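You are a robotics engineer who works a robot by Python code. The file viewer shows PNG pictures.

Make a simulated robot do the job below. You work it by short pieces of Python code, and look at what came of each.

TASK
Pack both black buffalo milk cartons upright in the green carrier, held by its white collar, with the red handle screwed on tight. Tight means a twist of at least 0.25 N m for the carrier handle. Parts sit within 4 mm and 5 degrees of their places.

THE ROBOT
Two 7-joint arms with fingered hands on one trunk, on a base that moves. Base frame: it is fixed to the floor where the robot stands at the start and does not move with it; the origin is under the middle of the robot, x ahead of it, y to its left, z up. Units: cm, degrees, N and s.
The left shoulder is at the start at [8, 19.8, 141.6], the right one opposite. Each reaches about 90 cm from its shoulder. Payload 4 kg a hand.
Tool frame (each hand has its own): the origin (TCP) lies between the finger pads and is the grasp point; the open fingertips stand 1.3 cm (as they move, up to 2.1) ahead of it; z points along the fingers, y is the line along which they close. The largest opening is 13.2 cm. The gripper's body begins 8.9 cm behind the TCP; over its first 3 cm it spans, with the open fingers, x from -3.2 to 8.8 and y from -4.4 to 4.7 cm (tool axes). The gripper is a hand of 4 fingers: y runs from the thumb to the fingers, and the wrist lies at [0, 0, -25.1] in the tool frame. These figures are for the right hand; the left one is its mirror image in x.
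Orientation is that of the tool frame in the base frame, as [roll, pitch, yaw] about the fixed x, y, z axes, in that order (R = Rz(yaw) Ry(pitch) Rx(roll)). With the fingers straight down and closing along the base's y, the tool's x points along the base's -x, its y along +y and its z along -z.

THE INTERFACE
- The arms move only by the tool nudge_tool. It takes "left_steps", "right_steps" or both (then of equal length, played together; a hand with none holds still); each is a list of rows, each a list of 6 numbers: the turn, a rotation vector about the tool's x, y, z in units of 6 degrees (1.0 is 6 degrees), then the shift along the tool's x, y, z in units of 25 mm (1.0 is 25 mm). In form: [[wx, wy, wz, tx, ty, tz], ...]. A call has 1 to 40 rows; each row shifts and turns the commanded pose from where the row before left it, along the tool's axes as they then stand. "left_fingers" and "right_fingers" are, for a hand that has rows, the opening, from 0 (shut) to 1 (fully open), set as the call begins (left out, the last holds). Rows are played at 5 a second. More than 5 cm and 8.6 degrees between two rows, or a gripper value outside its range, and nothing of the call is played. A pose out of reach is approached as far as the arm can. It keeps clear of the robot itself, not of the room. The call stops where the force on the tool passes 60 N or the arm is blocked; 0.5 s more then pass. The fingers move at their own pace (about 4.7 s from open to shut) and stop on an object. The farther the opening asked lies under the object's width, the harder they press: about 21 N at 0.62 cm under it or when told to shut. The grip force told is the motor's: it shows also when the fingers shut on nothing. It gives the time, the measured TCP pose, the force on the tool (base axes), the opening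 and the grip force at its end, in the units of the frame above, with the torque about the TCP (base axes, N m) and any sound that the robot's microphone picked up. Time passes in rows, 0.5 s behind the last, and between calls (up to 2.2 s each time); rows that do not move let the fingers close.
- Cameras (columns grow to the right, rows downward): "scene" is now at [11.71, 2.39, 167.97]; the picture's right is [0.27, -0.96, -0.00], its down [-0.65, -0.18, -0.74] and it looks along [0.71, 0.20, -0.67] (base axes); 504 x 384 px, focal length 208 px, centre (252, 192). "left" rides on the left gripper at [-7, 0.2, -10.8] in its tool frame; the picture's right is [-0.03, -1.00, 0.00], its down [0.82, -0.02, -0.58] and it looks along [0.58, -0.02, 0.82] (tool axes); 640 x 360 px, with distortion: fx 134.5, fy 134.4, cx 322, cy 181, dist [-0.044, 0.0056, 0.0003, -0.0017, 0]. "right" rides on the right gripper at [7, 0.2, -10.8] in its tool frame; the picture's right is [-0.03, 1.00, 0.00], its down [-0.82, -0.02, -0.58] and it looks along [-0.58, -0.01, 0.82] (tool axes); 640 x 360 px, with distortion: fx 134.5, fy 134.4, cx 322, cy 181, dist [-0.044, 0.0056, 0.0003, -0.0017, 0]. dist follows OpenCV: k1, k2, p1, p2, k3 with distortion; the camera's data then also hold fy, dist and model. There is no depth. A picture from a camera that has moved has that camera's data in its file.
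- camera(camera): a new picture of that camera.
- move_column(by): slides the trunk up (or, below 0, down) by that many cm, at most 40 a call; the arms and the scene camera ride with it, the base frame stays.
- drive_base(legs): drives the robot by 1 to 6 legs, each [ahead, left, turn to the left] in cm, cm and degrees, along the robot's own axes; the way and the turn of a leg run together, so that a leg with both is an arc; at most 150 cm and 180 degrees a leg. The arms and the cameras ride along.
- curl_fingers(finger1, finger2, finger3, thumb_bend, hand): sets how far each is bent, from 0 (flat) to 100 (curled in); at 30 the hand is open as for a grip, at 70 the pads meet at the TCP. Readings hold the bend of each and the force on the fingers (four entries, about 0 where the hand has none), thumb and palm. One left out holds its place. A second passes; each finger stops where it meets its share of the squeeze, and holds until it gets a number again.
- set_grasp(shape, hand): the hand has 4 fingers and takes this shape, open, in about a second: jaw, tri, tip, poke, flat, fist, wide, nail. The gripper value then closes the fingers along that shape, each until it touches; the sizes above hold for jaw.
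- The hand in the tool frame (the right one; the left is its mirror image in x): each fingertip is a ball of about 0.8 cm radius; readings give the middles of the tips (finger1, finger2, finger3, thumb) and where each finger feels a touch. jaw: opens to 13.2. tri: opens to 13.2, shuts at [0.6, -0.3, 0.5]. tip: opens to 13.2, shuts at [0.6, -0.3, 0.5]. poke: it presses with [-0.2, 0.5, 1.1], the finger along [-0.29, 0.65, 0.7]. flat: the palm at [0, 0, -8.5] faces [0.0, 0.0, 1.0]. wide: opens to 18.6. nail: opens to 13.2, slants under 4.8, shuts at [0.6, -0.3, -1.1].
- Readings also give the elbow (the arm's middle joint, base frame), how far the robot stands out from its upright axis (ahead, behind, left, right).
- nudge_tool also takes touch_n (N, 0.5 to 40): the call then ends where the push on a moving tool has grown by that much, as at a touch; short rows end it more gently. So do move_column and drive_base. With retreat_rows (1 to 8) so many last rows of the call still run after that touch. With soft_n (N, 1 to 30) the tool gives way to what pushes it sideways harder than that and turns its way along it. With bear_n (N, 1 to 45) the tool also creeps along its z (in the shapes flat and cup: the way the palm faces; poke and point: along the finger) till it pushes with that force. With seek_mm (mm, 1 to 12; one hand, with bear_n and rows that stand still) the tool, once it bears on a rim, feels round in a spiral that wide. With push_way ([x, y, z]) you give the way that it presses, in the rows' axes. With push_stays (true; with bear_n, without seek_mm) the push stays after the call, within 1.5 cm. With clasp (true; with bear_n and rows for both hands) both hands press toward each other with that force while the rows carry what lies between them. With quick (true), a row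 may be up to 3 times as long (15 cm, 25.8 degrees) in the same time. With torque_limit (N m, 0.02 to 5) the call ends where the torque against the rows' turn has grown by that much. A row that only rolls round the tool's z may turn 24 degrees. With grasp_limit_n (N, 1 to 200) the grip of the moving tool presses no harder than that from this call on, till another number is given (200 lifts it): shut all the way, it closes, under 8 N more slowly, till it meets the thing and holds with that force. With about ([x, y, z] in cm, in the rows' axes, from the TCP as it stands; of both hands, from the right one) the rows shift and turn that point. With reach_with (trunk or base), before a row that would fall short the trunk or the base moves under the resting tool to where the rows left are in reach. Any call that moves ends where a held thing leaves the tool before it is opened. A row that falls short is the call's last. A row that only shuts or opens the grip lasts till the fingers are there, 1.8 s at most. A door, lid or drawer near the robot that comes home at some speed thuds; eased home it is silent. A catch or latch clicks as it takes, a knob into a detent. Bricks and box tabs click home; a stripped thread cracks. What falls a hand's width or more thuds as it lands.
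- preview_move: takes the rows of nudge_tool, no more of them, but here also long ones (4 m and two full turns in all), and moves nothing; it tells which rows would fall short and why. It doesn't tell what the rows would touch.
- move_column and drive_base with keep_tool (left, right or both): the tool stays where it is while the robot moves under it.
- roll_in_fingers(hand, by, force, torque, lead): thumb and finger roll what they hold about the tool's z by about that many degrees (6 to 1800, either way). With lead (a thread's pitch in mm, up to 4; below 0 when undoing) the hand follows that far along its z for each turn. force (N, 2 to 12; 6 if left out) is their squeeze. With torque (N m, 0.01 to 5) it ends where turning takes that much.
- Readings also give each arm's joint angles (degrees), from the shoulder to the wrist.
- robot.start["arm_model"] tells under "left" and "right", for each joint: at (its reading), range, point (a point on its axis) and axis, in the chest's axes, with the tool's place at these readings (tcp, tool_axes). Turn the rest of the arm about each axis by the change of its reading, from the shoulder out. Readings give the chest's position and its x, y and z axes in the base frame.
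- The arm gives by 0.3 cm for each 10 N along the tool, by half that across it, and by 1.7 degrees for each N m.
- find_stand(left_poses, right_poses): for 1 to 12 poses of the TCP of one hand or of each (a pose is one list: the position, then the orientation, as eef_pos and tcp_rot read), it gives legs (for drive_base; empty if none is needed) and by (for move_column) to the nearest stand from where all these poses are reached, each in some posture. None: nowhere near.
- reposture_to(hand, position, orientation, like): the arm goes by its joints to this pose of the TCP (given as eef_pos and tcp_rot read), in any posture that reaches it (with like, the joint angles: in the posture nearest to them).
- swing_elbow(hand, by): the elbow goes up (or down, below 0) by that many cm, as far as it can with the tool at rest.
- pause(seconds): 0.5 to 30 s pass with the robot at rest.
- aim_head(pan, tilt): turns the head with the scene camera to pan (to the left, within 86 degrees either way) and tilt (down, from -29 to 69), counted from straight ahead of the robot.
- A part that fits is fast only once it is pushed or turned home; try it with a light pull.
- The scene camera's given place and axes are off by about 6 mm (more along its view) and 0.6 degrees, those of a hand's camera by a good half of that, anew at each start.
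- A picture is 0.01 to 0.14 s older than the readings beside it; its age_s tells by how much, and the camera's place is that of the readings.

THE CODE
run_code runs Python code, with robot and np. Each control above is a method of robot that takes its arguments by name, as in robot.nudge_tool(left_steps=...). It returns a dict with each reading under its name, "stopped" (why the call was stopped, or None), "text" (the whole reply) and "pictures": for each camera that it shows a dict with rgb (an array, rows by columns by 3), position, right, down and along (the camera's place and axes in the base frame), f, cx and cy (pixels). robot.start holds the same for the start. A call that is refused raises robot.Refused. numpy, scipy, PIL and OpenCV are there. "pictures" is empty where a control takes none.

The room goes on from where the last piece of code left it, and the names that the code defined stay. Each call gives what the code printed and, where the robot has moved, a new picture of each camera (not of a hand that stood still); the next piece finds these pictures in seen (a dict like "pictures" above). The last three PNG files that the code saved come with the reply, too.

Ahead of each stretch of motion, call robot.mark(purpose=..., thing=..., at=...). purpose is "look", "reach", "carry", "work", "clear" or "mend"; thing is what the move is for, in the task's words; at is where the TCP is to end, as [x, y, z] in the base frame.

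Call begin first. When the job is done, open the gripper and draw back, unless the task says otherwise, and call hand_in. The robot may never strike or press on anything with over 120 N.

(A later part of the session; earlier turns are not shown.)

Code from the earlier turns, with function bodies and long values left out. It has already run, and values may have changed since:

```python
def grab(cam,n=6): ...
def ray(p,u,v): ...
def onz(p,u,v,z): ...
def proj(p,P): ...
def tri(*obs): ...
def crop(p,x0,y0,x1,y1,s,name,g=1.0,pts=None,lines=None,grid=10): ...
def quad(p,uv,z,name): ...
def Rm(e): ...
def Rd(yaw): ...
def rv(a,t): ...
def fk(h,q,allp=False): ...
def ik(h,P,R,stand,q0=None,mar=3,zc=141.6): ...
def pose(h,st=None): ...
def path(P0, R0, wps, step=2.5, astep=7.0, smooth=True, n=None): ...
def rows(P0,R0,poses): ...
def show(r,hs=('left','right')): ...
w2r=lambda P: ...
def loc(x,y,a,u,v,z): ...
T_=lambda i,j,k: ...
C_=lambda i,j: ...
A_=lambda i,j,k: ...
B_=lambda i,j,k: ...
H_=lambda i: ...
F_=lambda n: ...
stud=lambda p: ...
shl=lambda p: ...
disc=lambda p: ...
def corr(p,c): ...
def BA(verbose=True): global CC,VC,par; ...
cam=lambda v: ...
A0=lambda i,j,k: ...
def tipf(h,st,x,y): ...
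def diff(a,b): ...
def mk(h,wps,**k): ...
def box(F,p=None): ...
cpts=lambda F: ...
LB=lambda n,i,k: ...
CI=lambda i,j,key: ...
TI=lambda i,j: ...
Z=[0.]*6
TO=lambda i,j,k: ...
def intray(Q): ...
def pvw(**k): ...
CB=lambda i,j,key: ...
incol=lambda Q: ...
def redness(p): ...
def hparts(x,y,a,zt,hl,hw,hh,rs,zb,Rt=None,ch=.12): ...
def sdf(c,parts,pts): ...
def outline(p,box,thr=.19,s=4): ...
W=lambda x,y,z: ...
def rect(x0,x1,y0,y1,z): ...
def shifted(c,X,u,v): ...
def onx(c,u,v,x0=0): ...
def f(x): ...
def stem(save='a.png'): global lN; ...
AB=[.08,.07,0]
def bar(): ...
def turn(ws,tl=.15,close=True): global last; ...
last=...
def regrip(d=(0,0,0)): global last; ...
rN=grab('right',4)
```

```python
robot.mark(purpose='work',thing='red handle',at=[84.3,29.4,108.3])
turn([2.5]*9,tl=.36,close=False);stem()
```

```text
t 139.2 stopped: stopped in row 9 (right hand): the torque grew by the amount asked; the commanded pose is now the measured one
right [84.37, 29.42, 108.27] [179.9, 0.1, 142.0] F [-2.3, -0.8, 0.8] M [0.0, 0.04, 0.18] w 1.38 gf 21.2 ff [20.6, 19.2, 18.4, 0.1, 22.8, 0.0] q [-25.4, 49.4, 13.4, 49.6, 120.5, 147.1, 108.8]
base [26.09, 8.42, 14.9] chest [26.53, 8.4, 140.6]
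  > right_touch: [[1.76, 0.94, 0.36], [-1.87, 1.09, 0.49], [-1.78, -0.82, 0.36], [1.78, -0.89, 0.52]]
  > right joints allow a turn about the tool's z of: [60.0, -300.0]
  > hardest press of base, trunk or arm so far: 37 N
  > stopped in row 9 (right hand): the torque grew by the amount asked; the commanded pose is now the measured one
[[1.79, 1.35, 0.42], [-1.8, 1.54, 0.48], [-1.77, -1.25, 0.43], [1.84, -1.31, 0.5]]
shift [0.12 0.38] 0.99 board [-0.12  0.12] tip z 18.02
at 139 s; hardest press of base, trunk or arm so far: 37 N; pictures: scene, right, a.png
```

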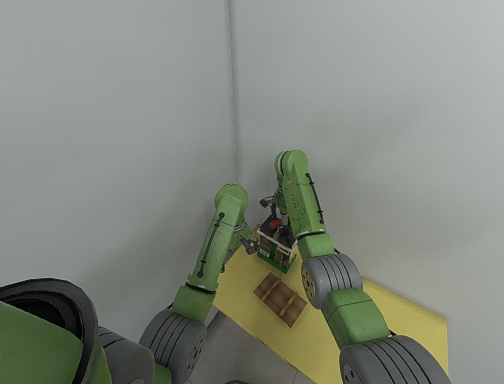

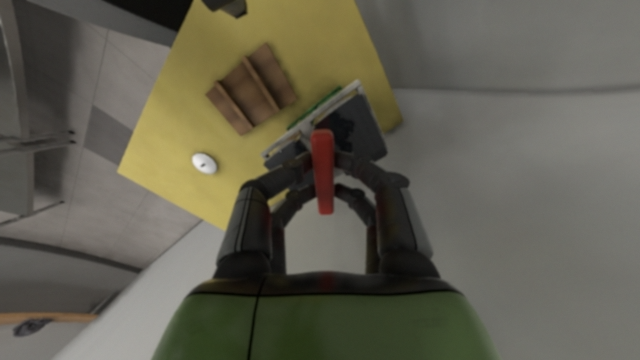

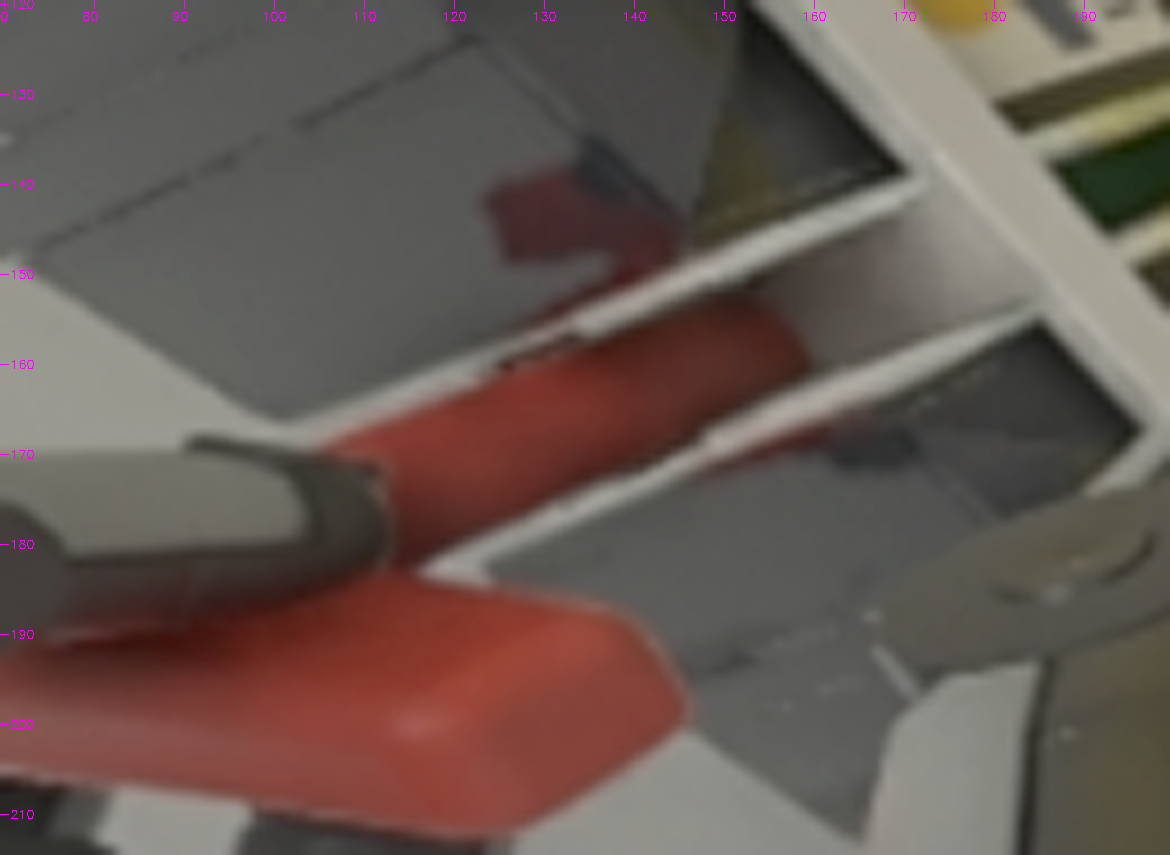

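```python
show(last)
sN=grab('scene',8);crop(sN,215,170,325,285,9,'a.png',g=.7)
crop(grab('left'),0,0,640,360,2,'b.png',g=.8,grid=50)
rT=grab('right');crop(rT,270,90,380,230,5,'c.png',g=.8)
```

```text
t 139.2 stopped: stopped in row 9 (right hand): the torque grew by the amount asked; the commanded pose is now the measured one
left [65.81, 37.01, 106.25] [-179.9, 0.3, 66.1] F [-0.6, -0.6, -0.2] M [0.0, 0.01, -0.01] w 11.13 gf 0.2 ff [0.0, 0.1, 0.0, 0.0, 0.1, 0.0] q [-3.1, -28.3, 90.1, 54.6, 69.0, -158.2, 33.4]
right [84.37, 29.42, 108.27] [179.9, 0.1, 142.0] F [-2.3, -0.8, 0.8] M [0.0, 0.04, 0.18] w 1.38 gf 21.2 ff [20.6, 19.2, 18.4, 0.1, 22.8, 0.0] q [-25.4, 49.4, 13.4, 49.6, 120.5, 147.1, 108.8]
base [26.09, 8.42, 14.9] chest [26.53, 8.4, 140.6]
  > right_touch: [[1.76, 0.94, 0.36], [-1.87, 1.09, 0.49], [-1.78, -0.82, 0.36], [1.78, -0.89, 0.52]]
  > right joints allow a turn about the tool's z of: [60.0, -300.0]
  > hardest press of base, trunk or arm so far: 37 N
  > stopped in row 9 (right hand): the torque grew by the amount asked; the commanded pose is now the measured one
at 139 s; hardest press of base, trunk or arm so far: 37 N; pictures: a.png, b.png, c.png
```

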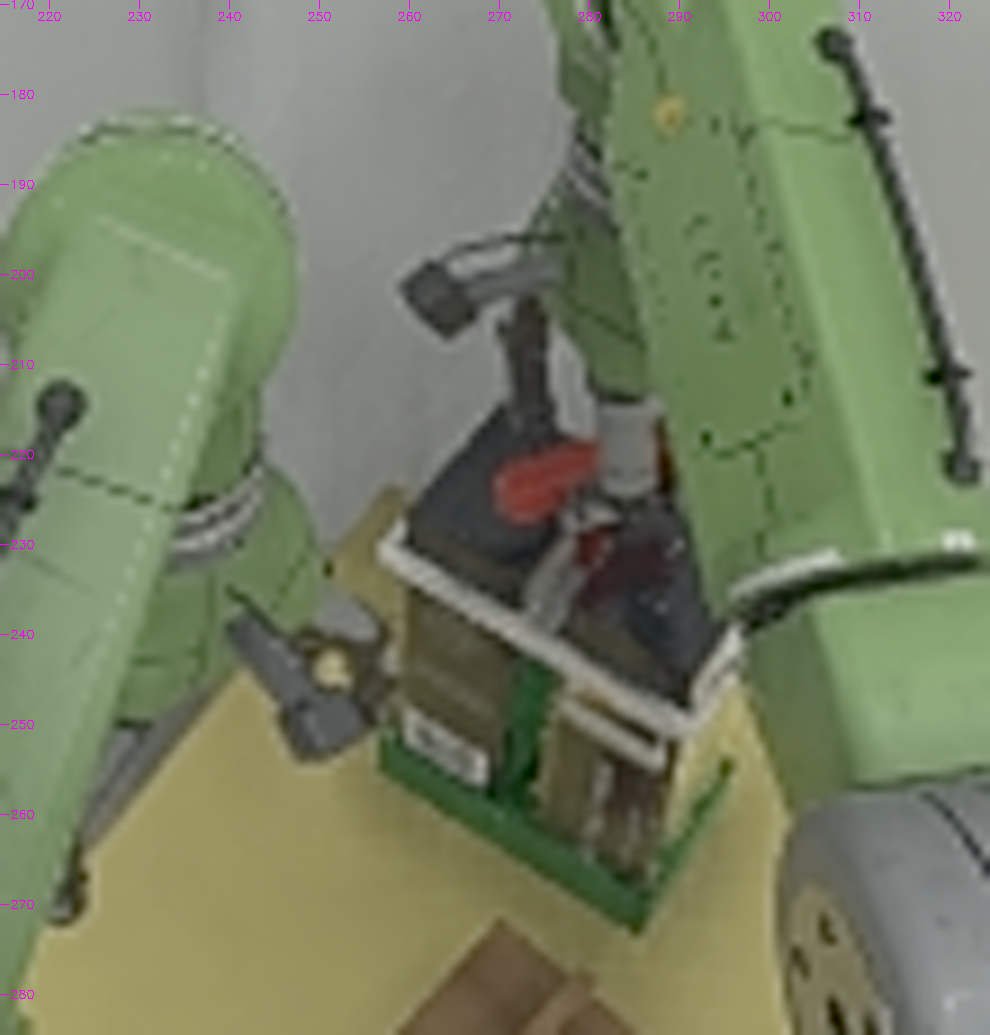

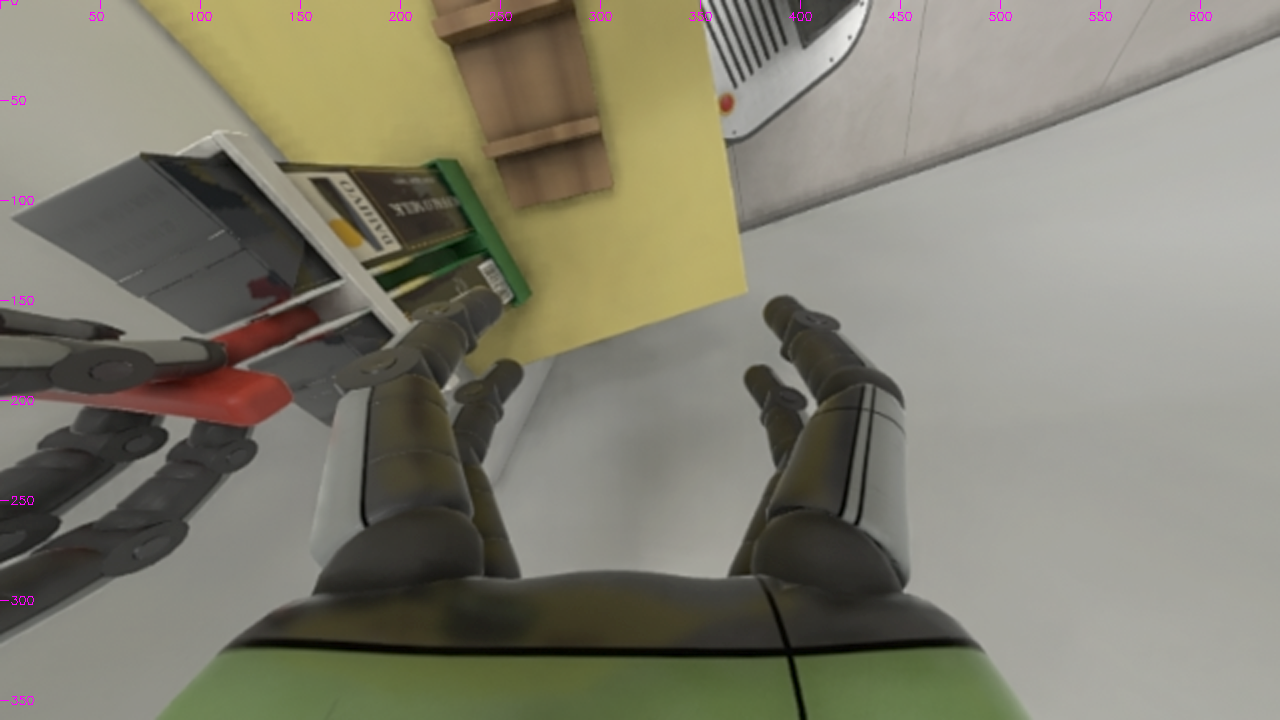

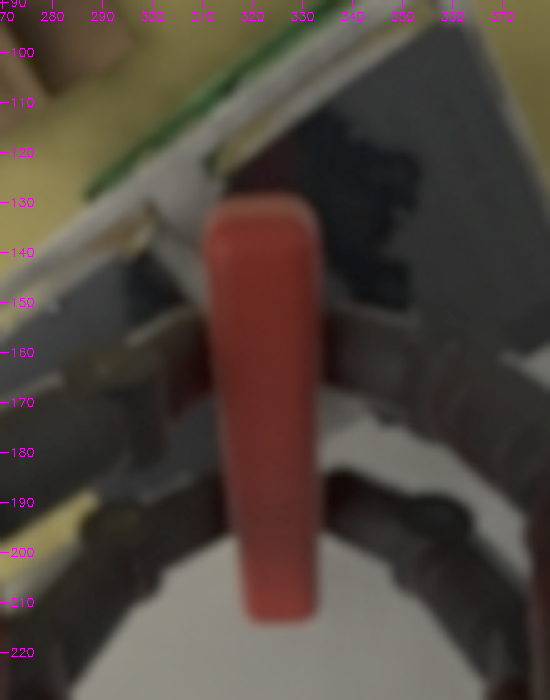

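```python
robot.mark(purpose='work',thing='red handle',at=[84.35,29.4,108.27])
last=robot.nudge_tool(right_steps=[[0,0,2/6,0,0,0]]*2,torque_limit=.3,about=AB);show(last,['right']);print(last['right_fingertips']);stem()
```

```text
t 139.8 stopped: None
right [84.35, 29.42, 108.28] [-180.0, 0.1, 138.5] F [-1.0, 0.6, 0.5] M [0.0, 0.05, 0.38] w 1.37 gf 21.0 ff [19.8, 20.7, 16.1, 0.0, 24.5, 0.0] q [-25.4, 49.6, 13.1, 49.9, 120.0, 147.6, 111.9]
base [26.09, 8.43, 14.9] chest [26.58, 8.42, 140.61]
  > right_touch: [[1.81, 0.9, 0.35], [-1.88, 1.11, 0.48], [-1.79, -0.75, 0.4], [1.7, -0.9, 0.48]]
  > right joints allow a turn about the tool's z of: [60.0, -300.0]
  > hardest press of base, trunk or arm so far: 37 N
[[1.79, 1.35, 0.42], [-1.82, 1.67, 0.49], [-1.83, -1.16, 0.42], [1.77, -1.48, 0.52]]
shift [0.   0.12] 0.99 board [-0.25  0.  ] tip z 18.06
at 140 s; hardest press of base, trunk or arm so far: 37 N; pictures: scene, right, a.png
```

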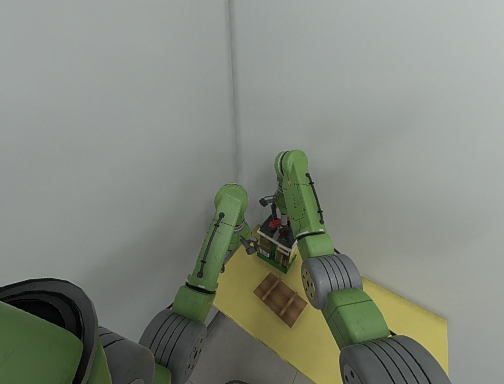

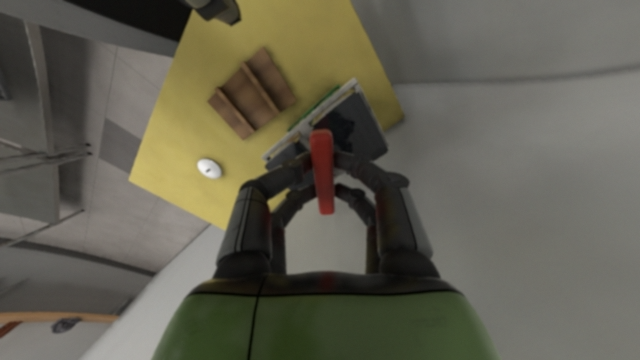

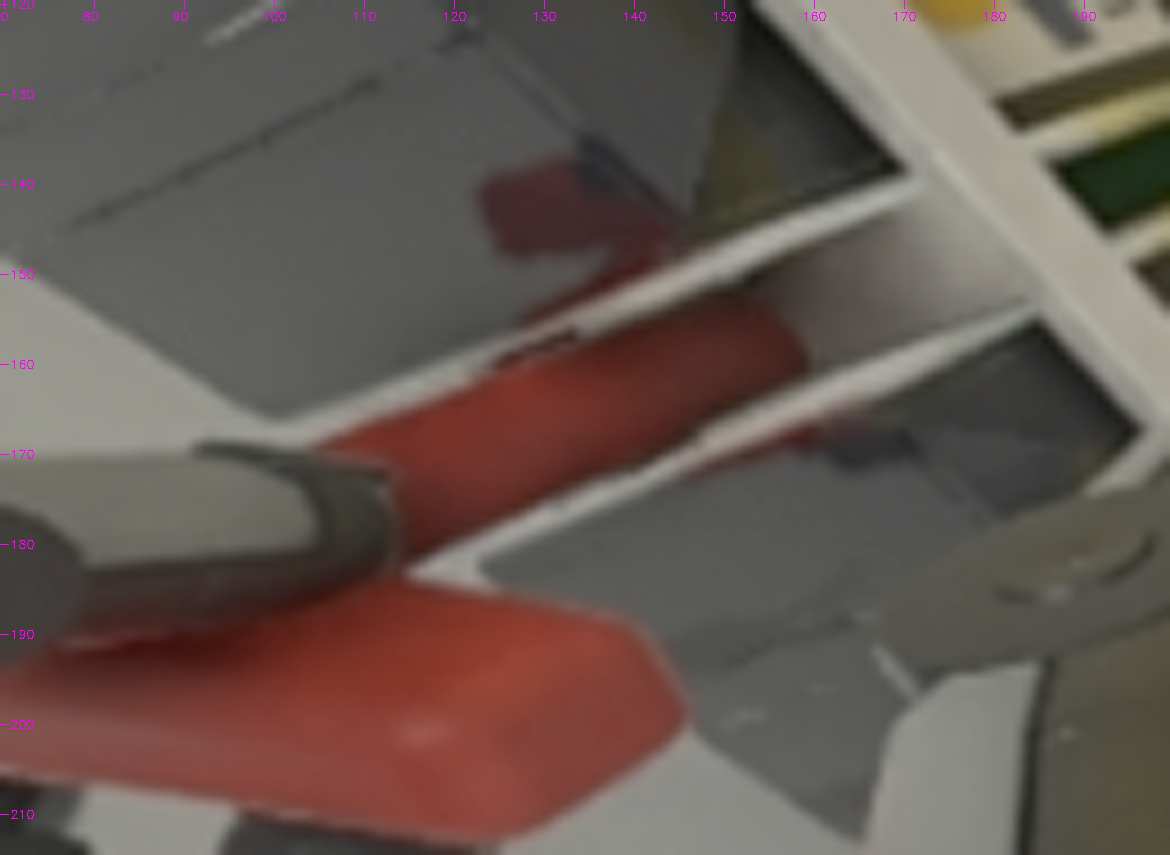

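```python
P,R=pose('right');end=[79,13,112.5]
rs=[Z]*3+mk('right',[(P+[0,0,2.5],R),(P+[0,0,6],R),([82.5,23,115],R),(end,R)],n=11)
pv=pvw(right_steps=rs);print(pv)
if 'every row is in reach' in pv:
    robot.mark(purpose='clear',thing='red handle',at=end)
    last=robot.nudge_tool(right_steps=rs,right_fingers=.75);show(last)
sN=grab('scene',10);crop(sN,225,195,375,350,7,'b.png',g=.7)
stem(None);crop(lN,0,30,300,290,4,'a.png',g=.7)
```

```text
every row is in reach
t 145.4 stopped: None
left [65.67, 36.96, 106.09] [-179.8, 0.3, 66.1] F [-0.7, -0.6, -0.5] M [-0.01, -0.01, -0.02] w 11.13 gf 0.1 ff [0.0, 0.1, 0.0, 0.0, 0.0, 0.1] q [-3.1, -28.3, 90.0, 54.6, 69.0, -158.2, 33.3]
right [78.7, 13.11, 112.55] [179.7, 0.1, 137.9] F [0.1, 0.2, -0.3] M [0.0, -0.03, 0.01] w 9.57 gf 0.1 ff [0.0, 0.0, 0.1, 0.1, 0.0, 0.0] q [-14.3, -1.9, 87.9, 32.6, 104.5, 165.1, 85.8]
base [26.09, 8.42, 14.9] chest [26.44, 8.23, 140.69]
  > right joints allow a turn about the tool's z of: [80.0, -270.0]
  > hardest press of base, trunk or arm so far: 37 N
shift [0.5  0.62] 0.98 board [-0.38  0.25] tip z 18.06
at 145 s; hardest press of base, trunk or arm so far: 37 N; pictures: scene, right, b.png, a.png
```

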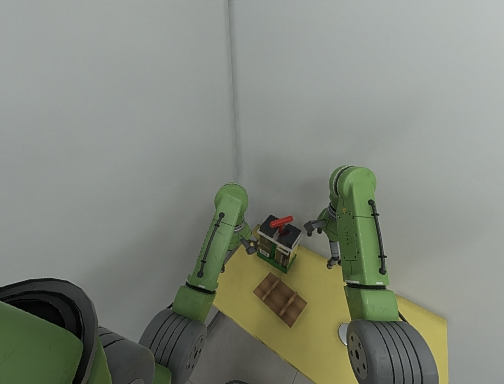

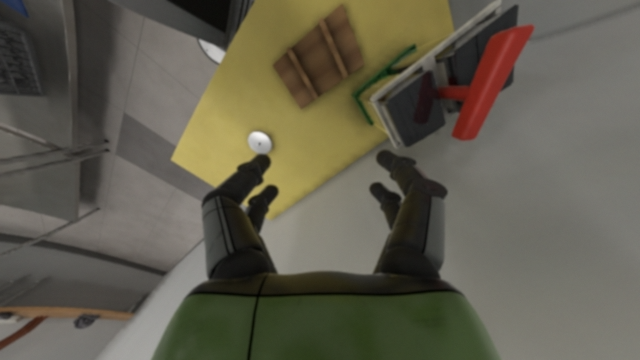

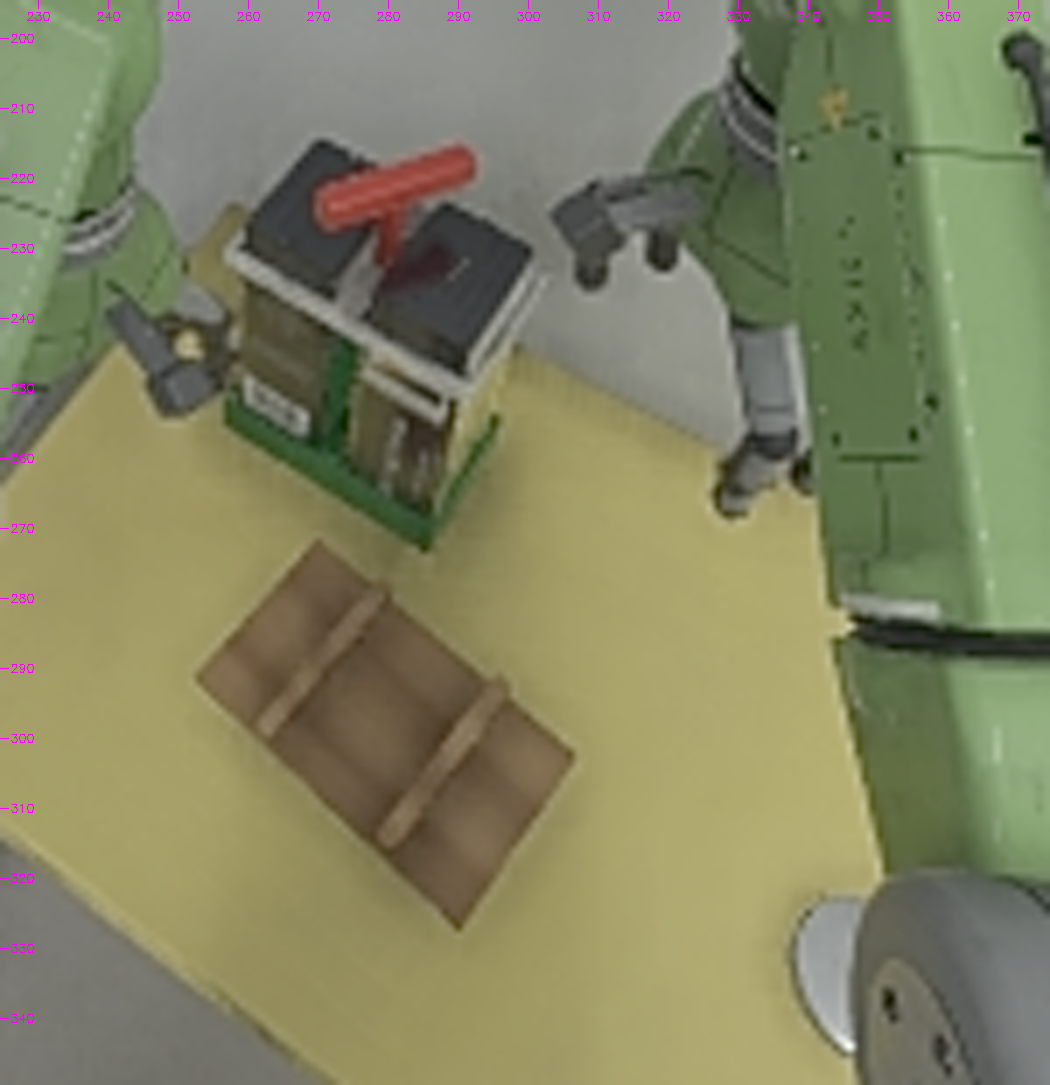

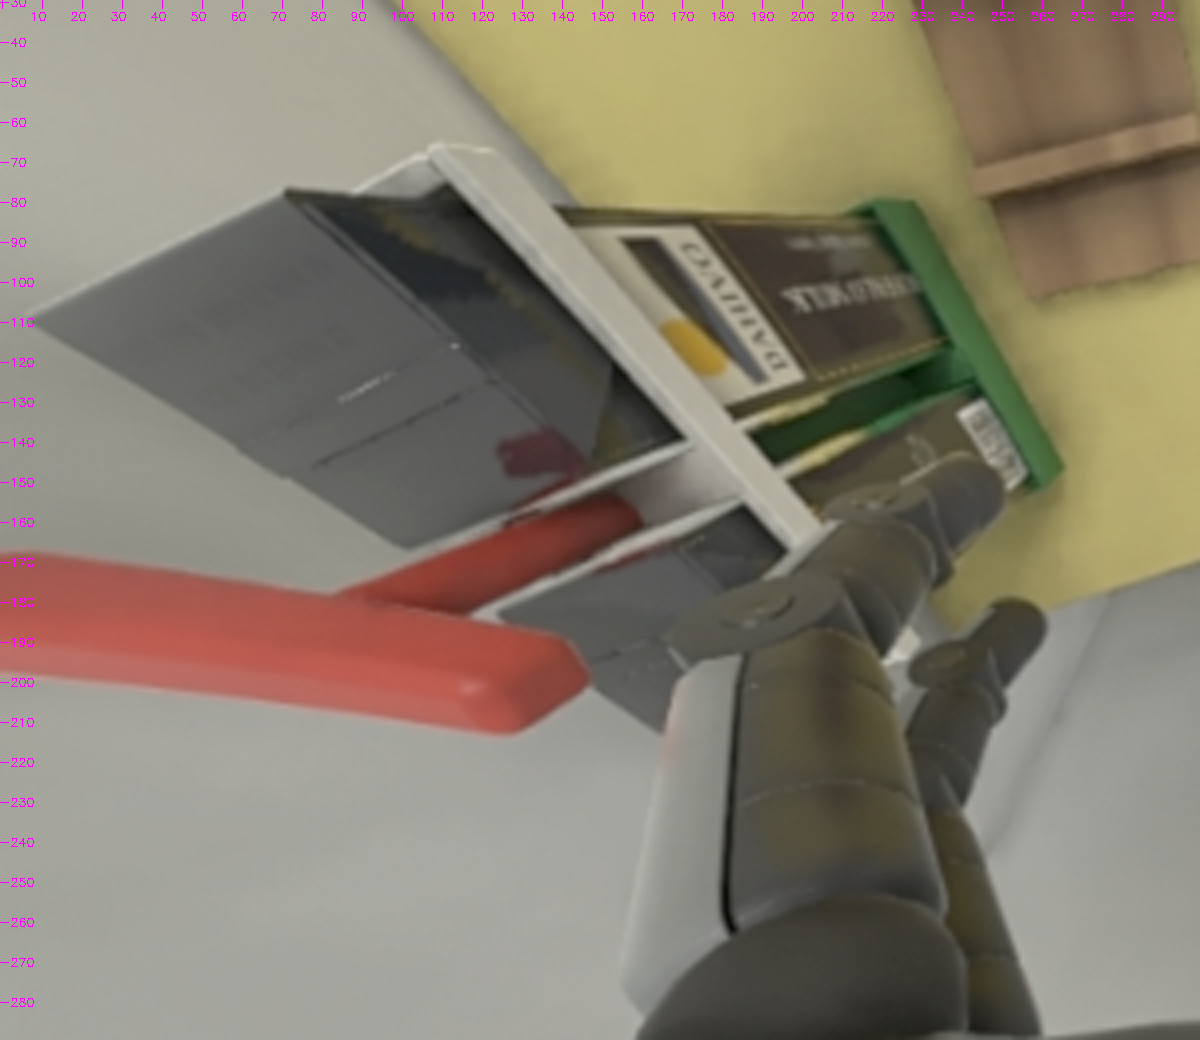

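Request:
hand_in()

```text
Handed in.
```

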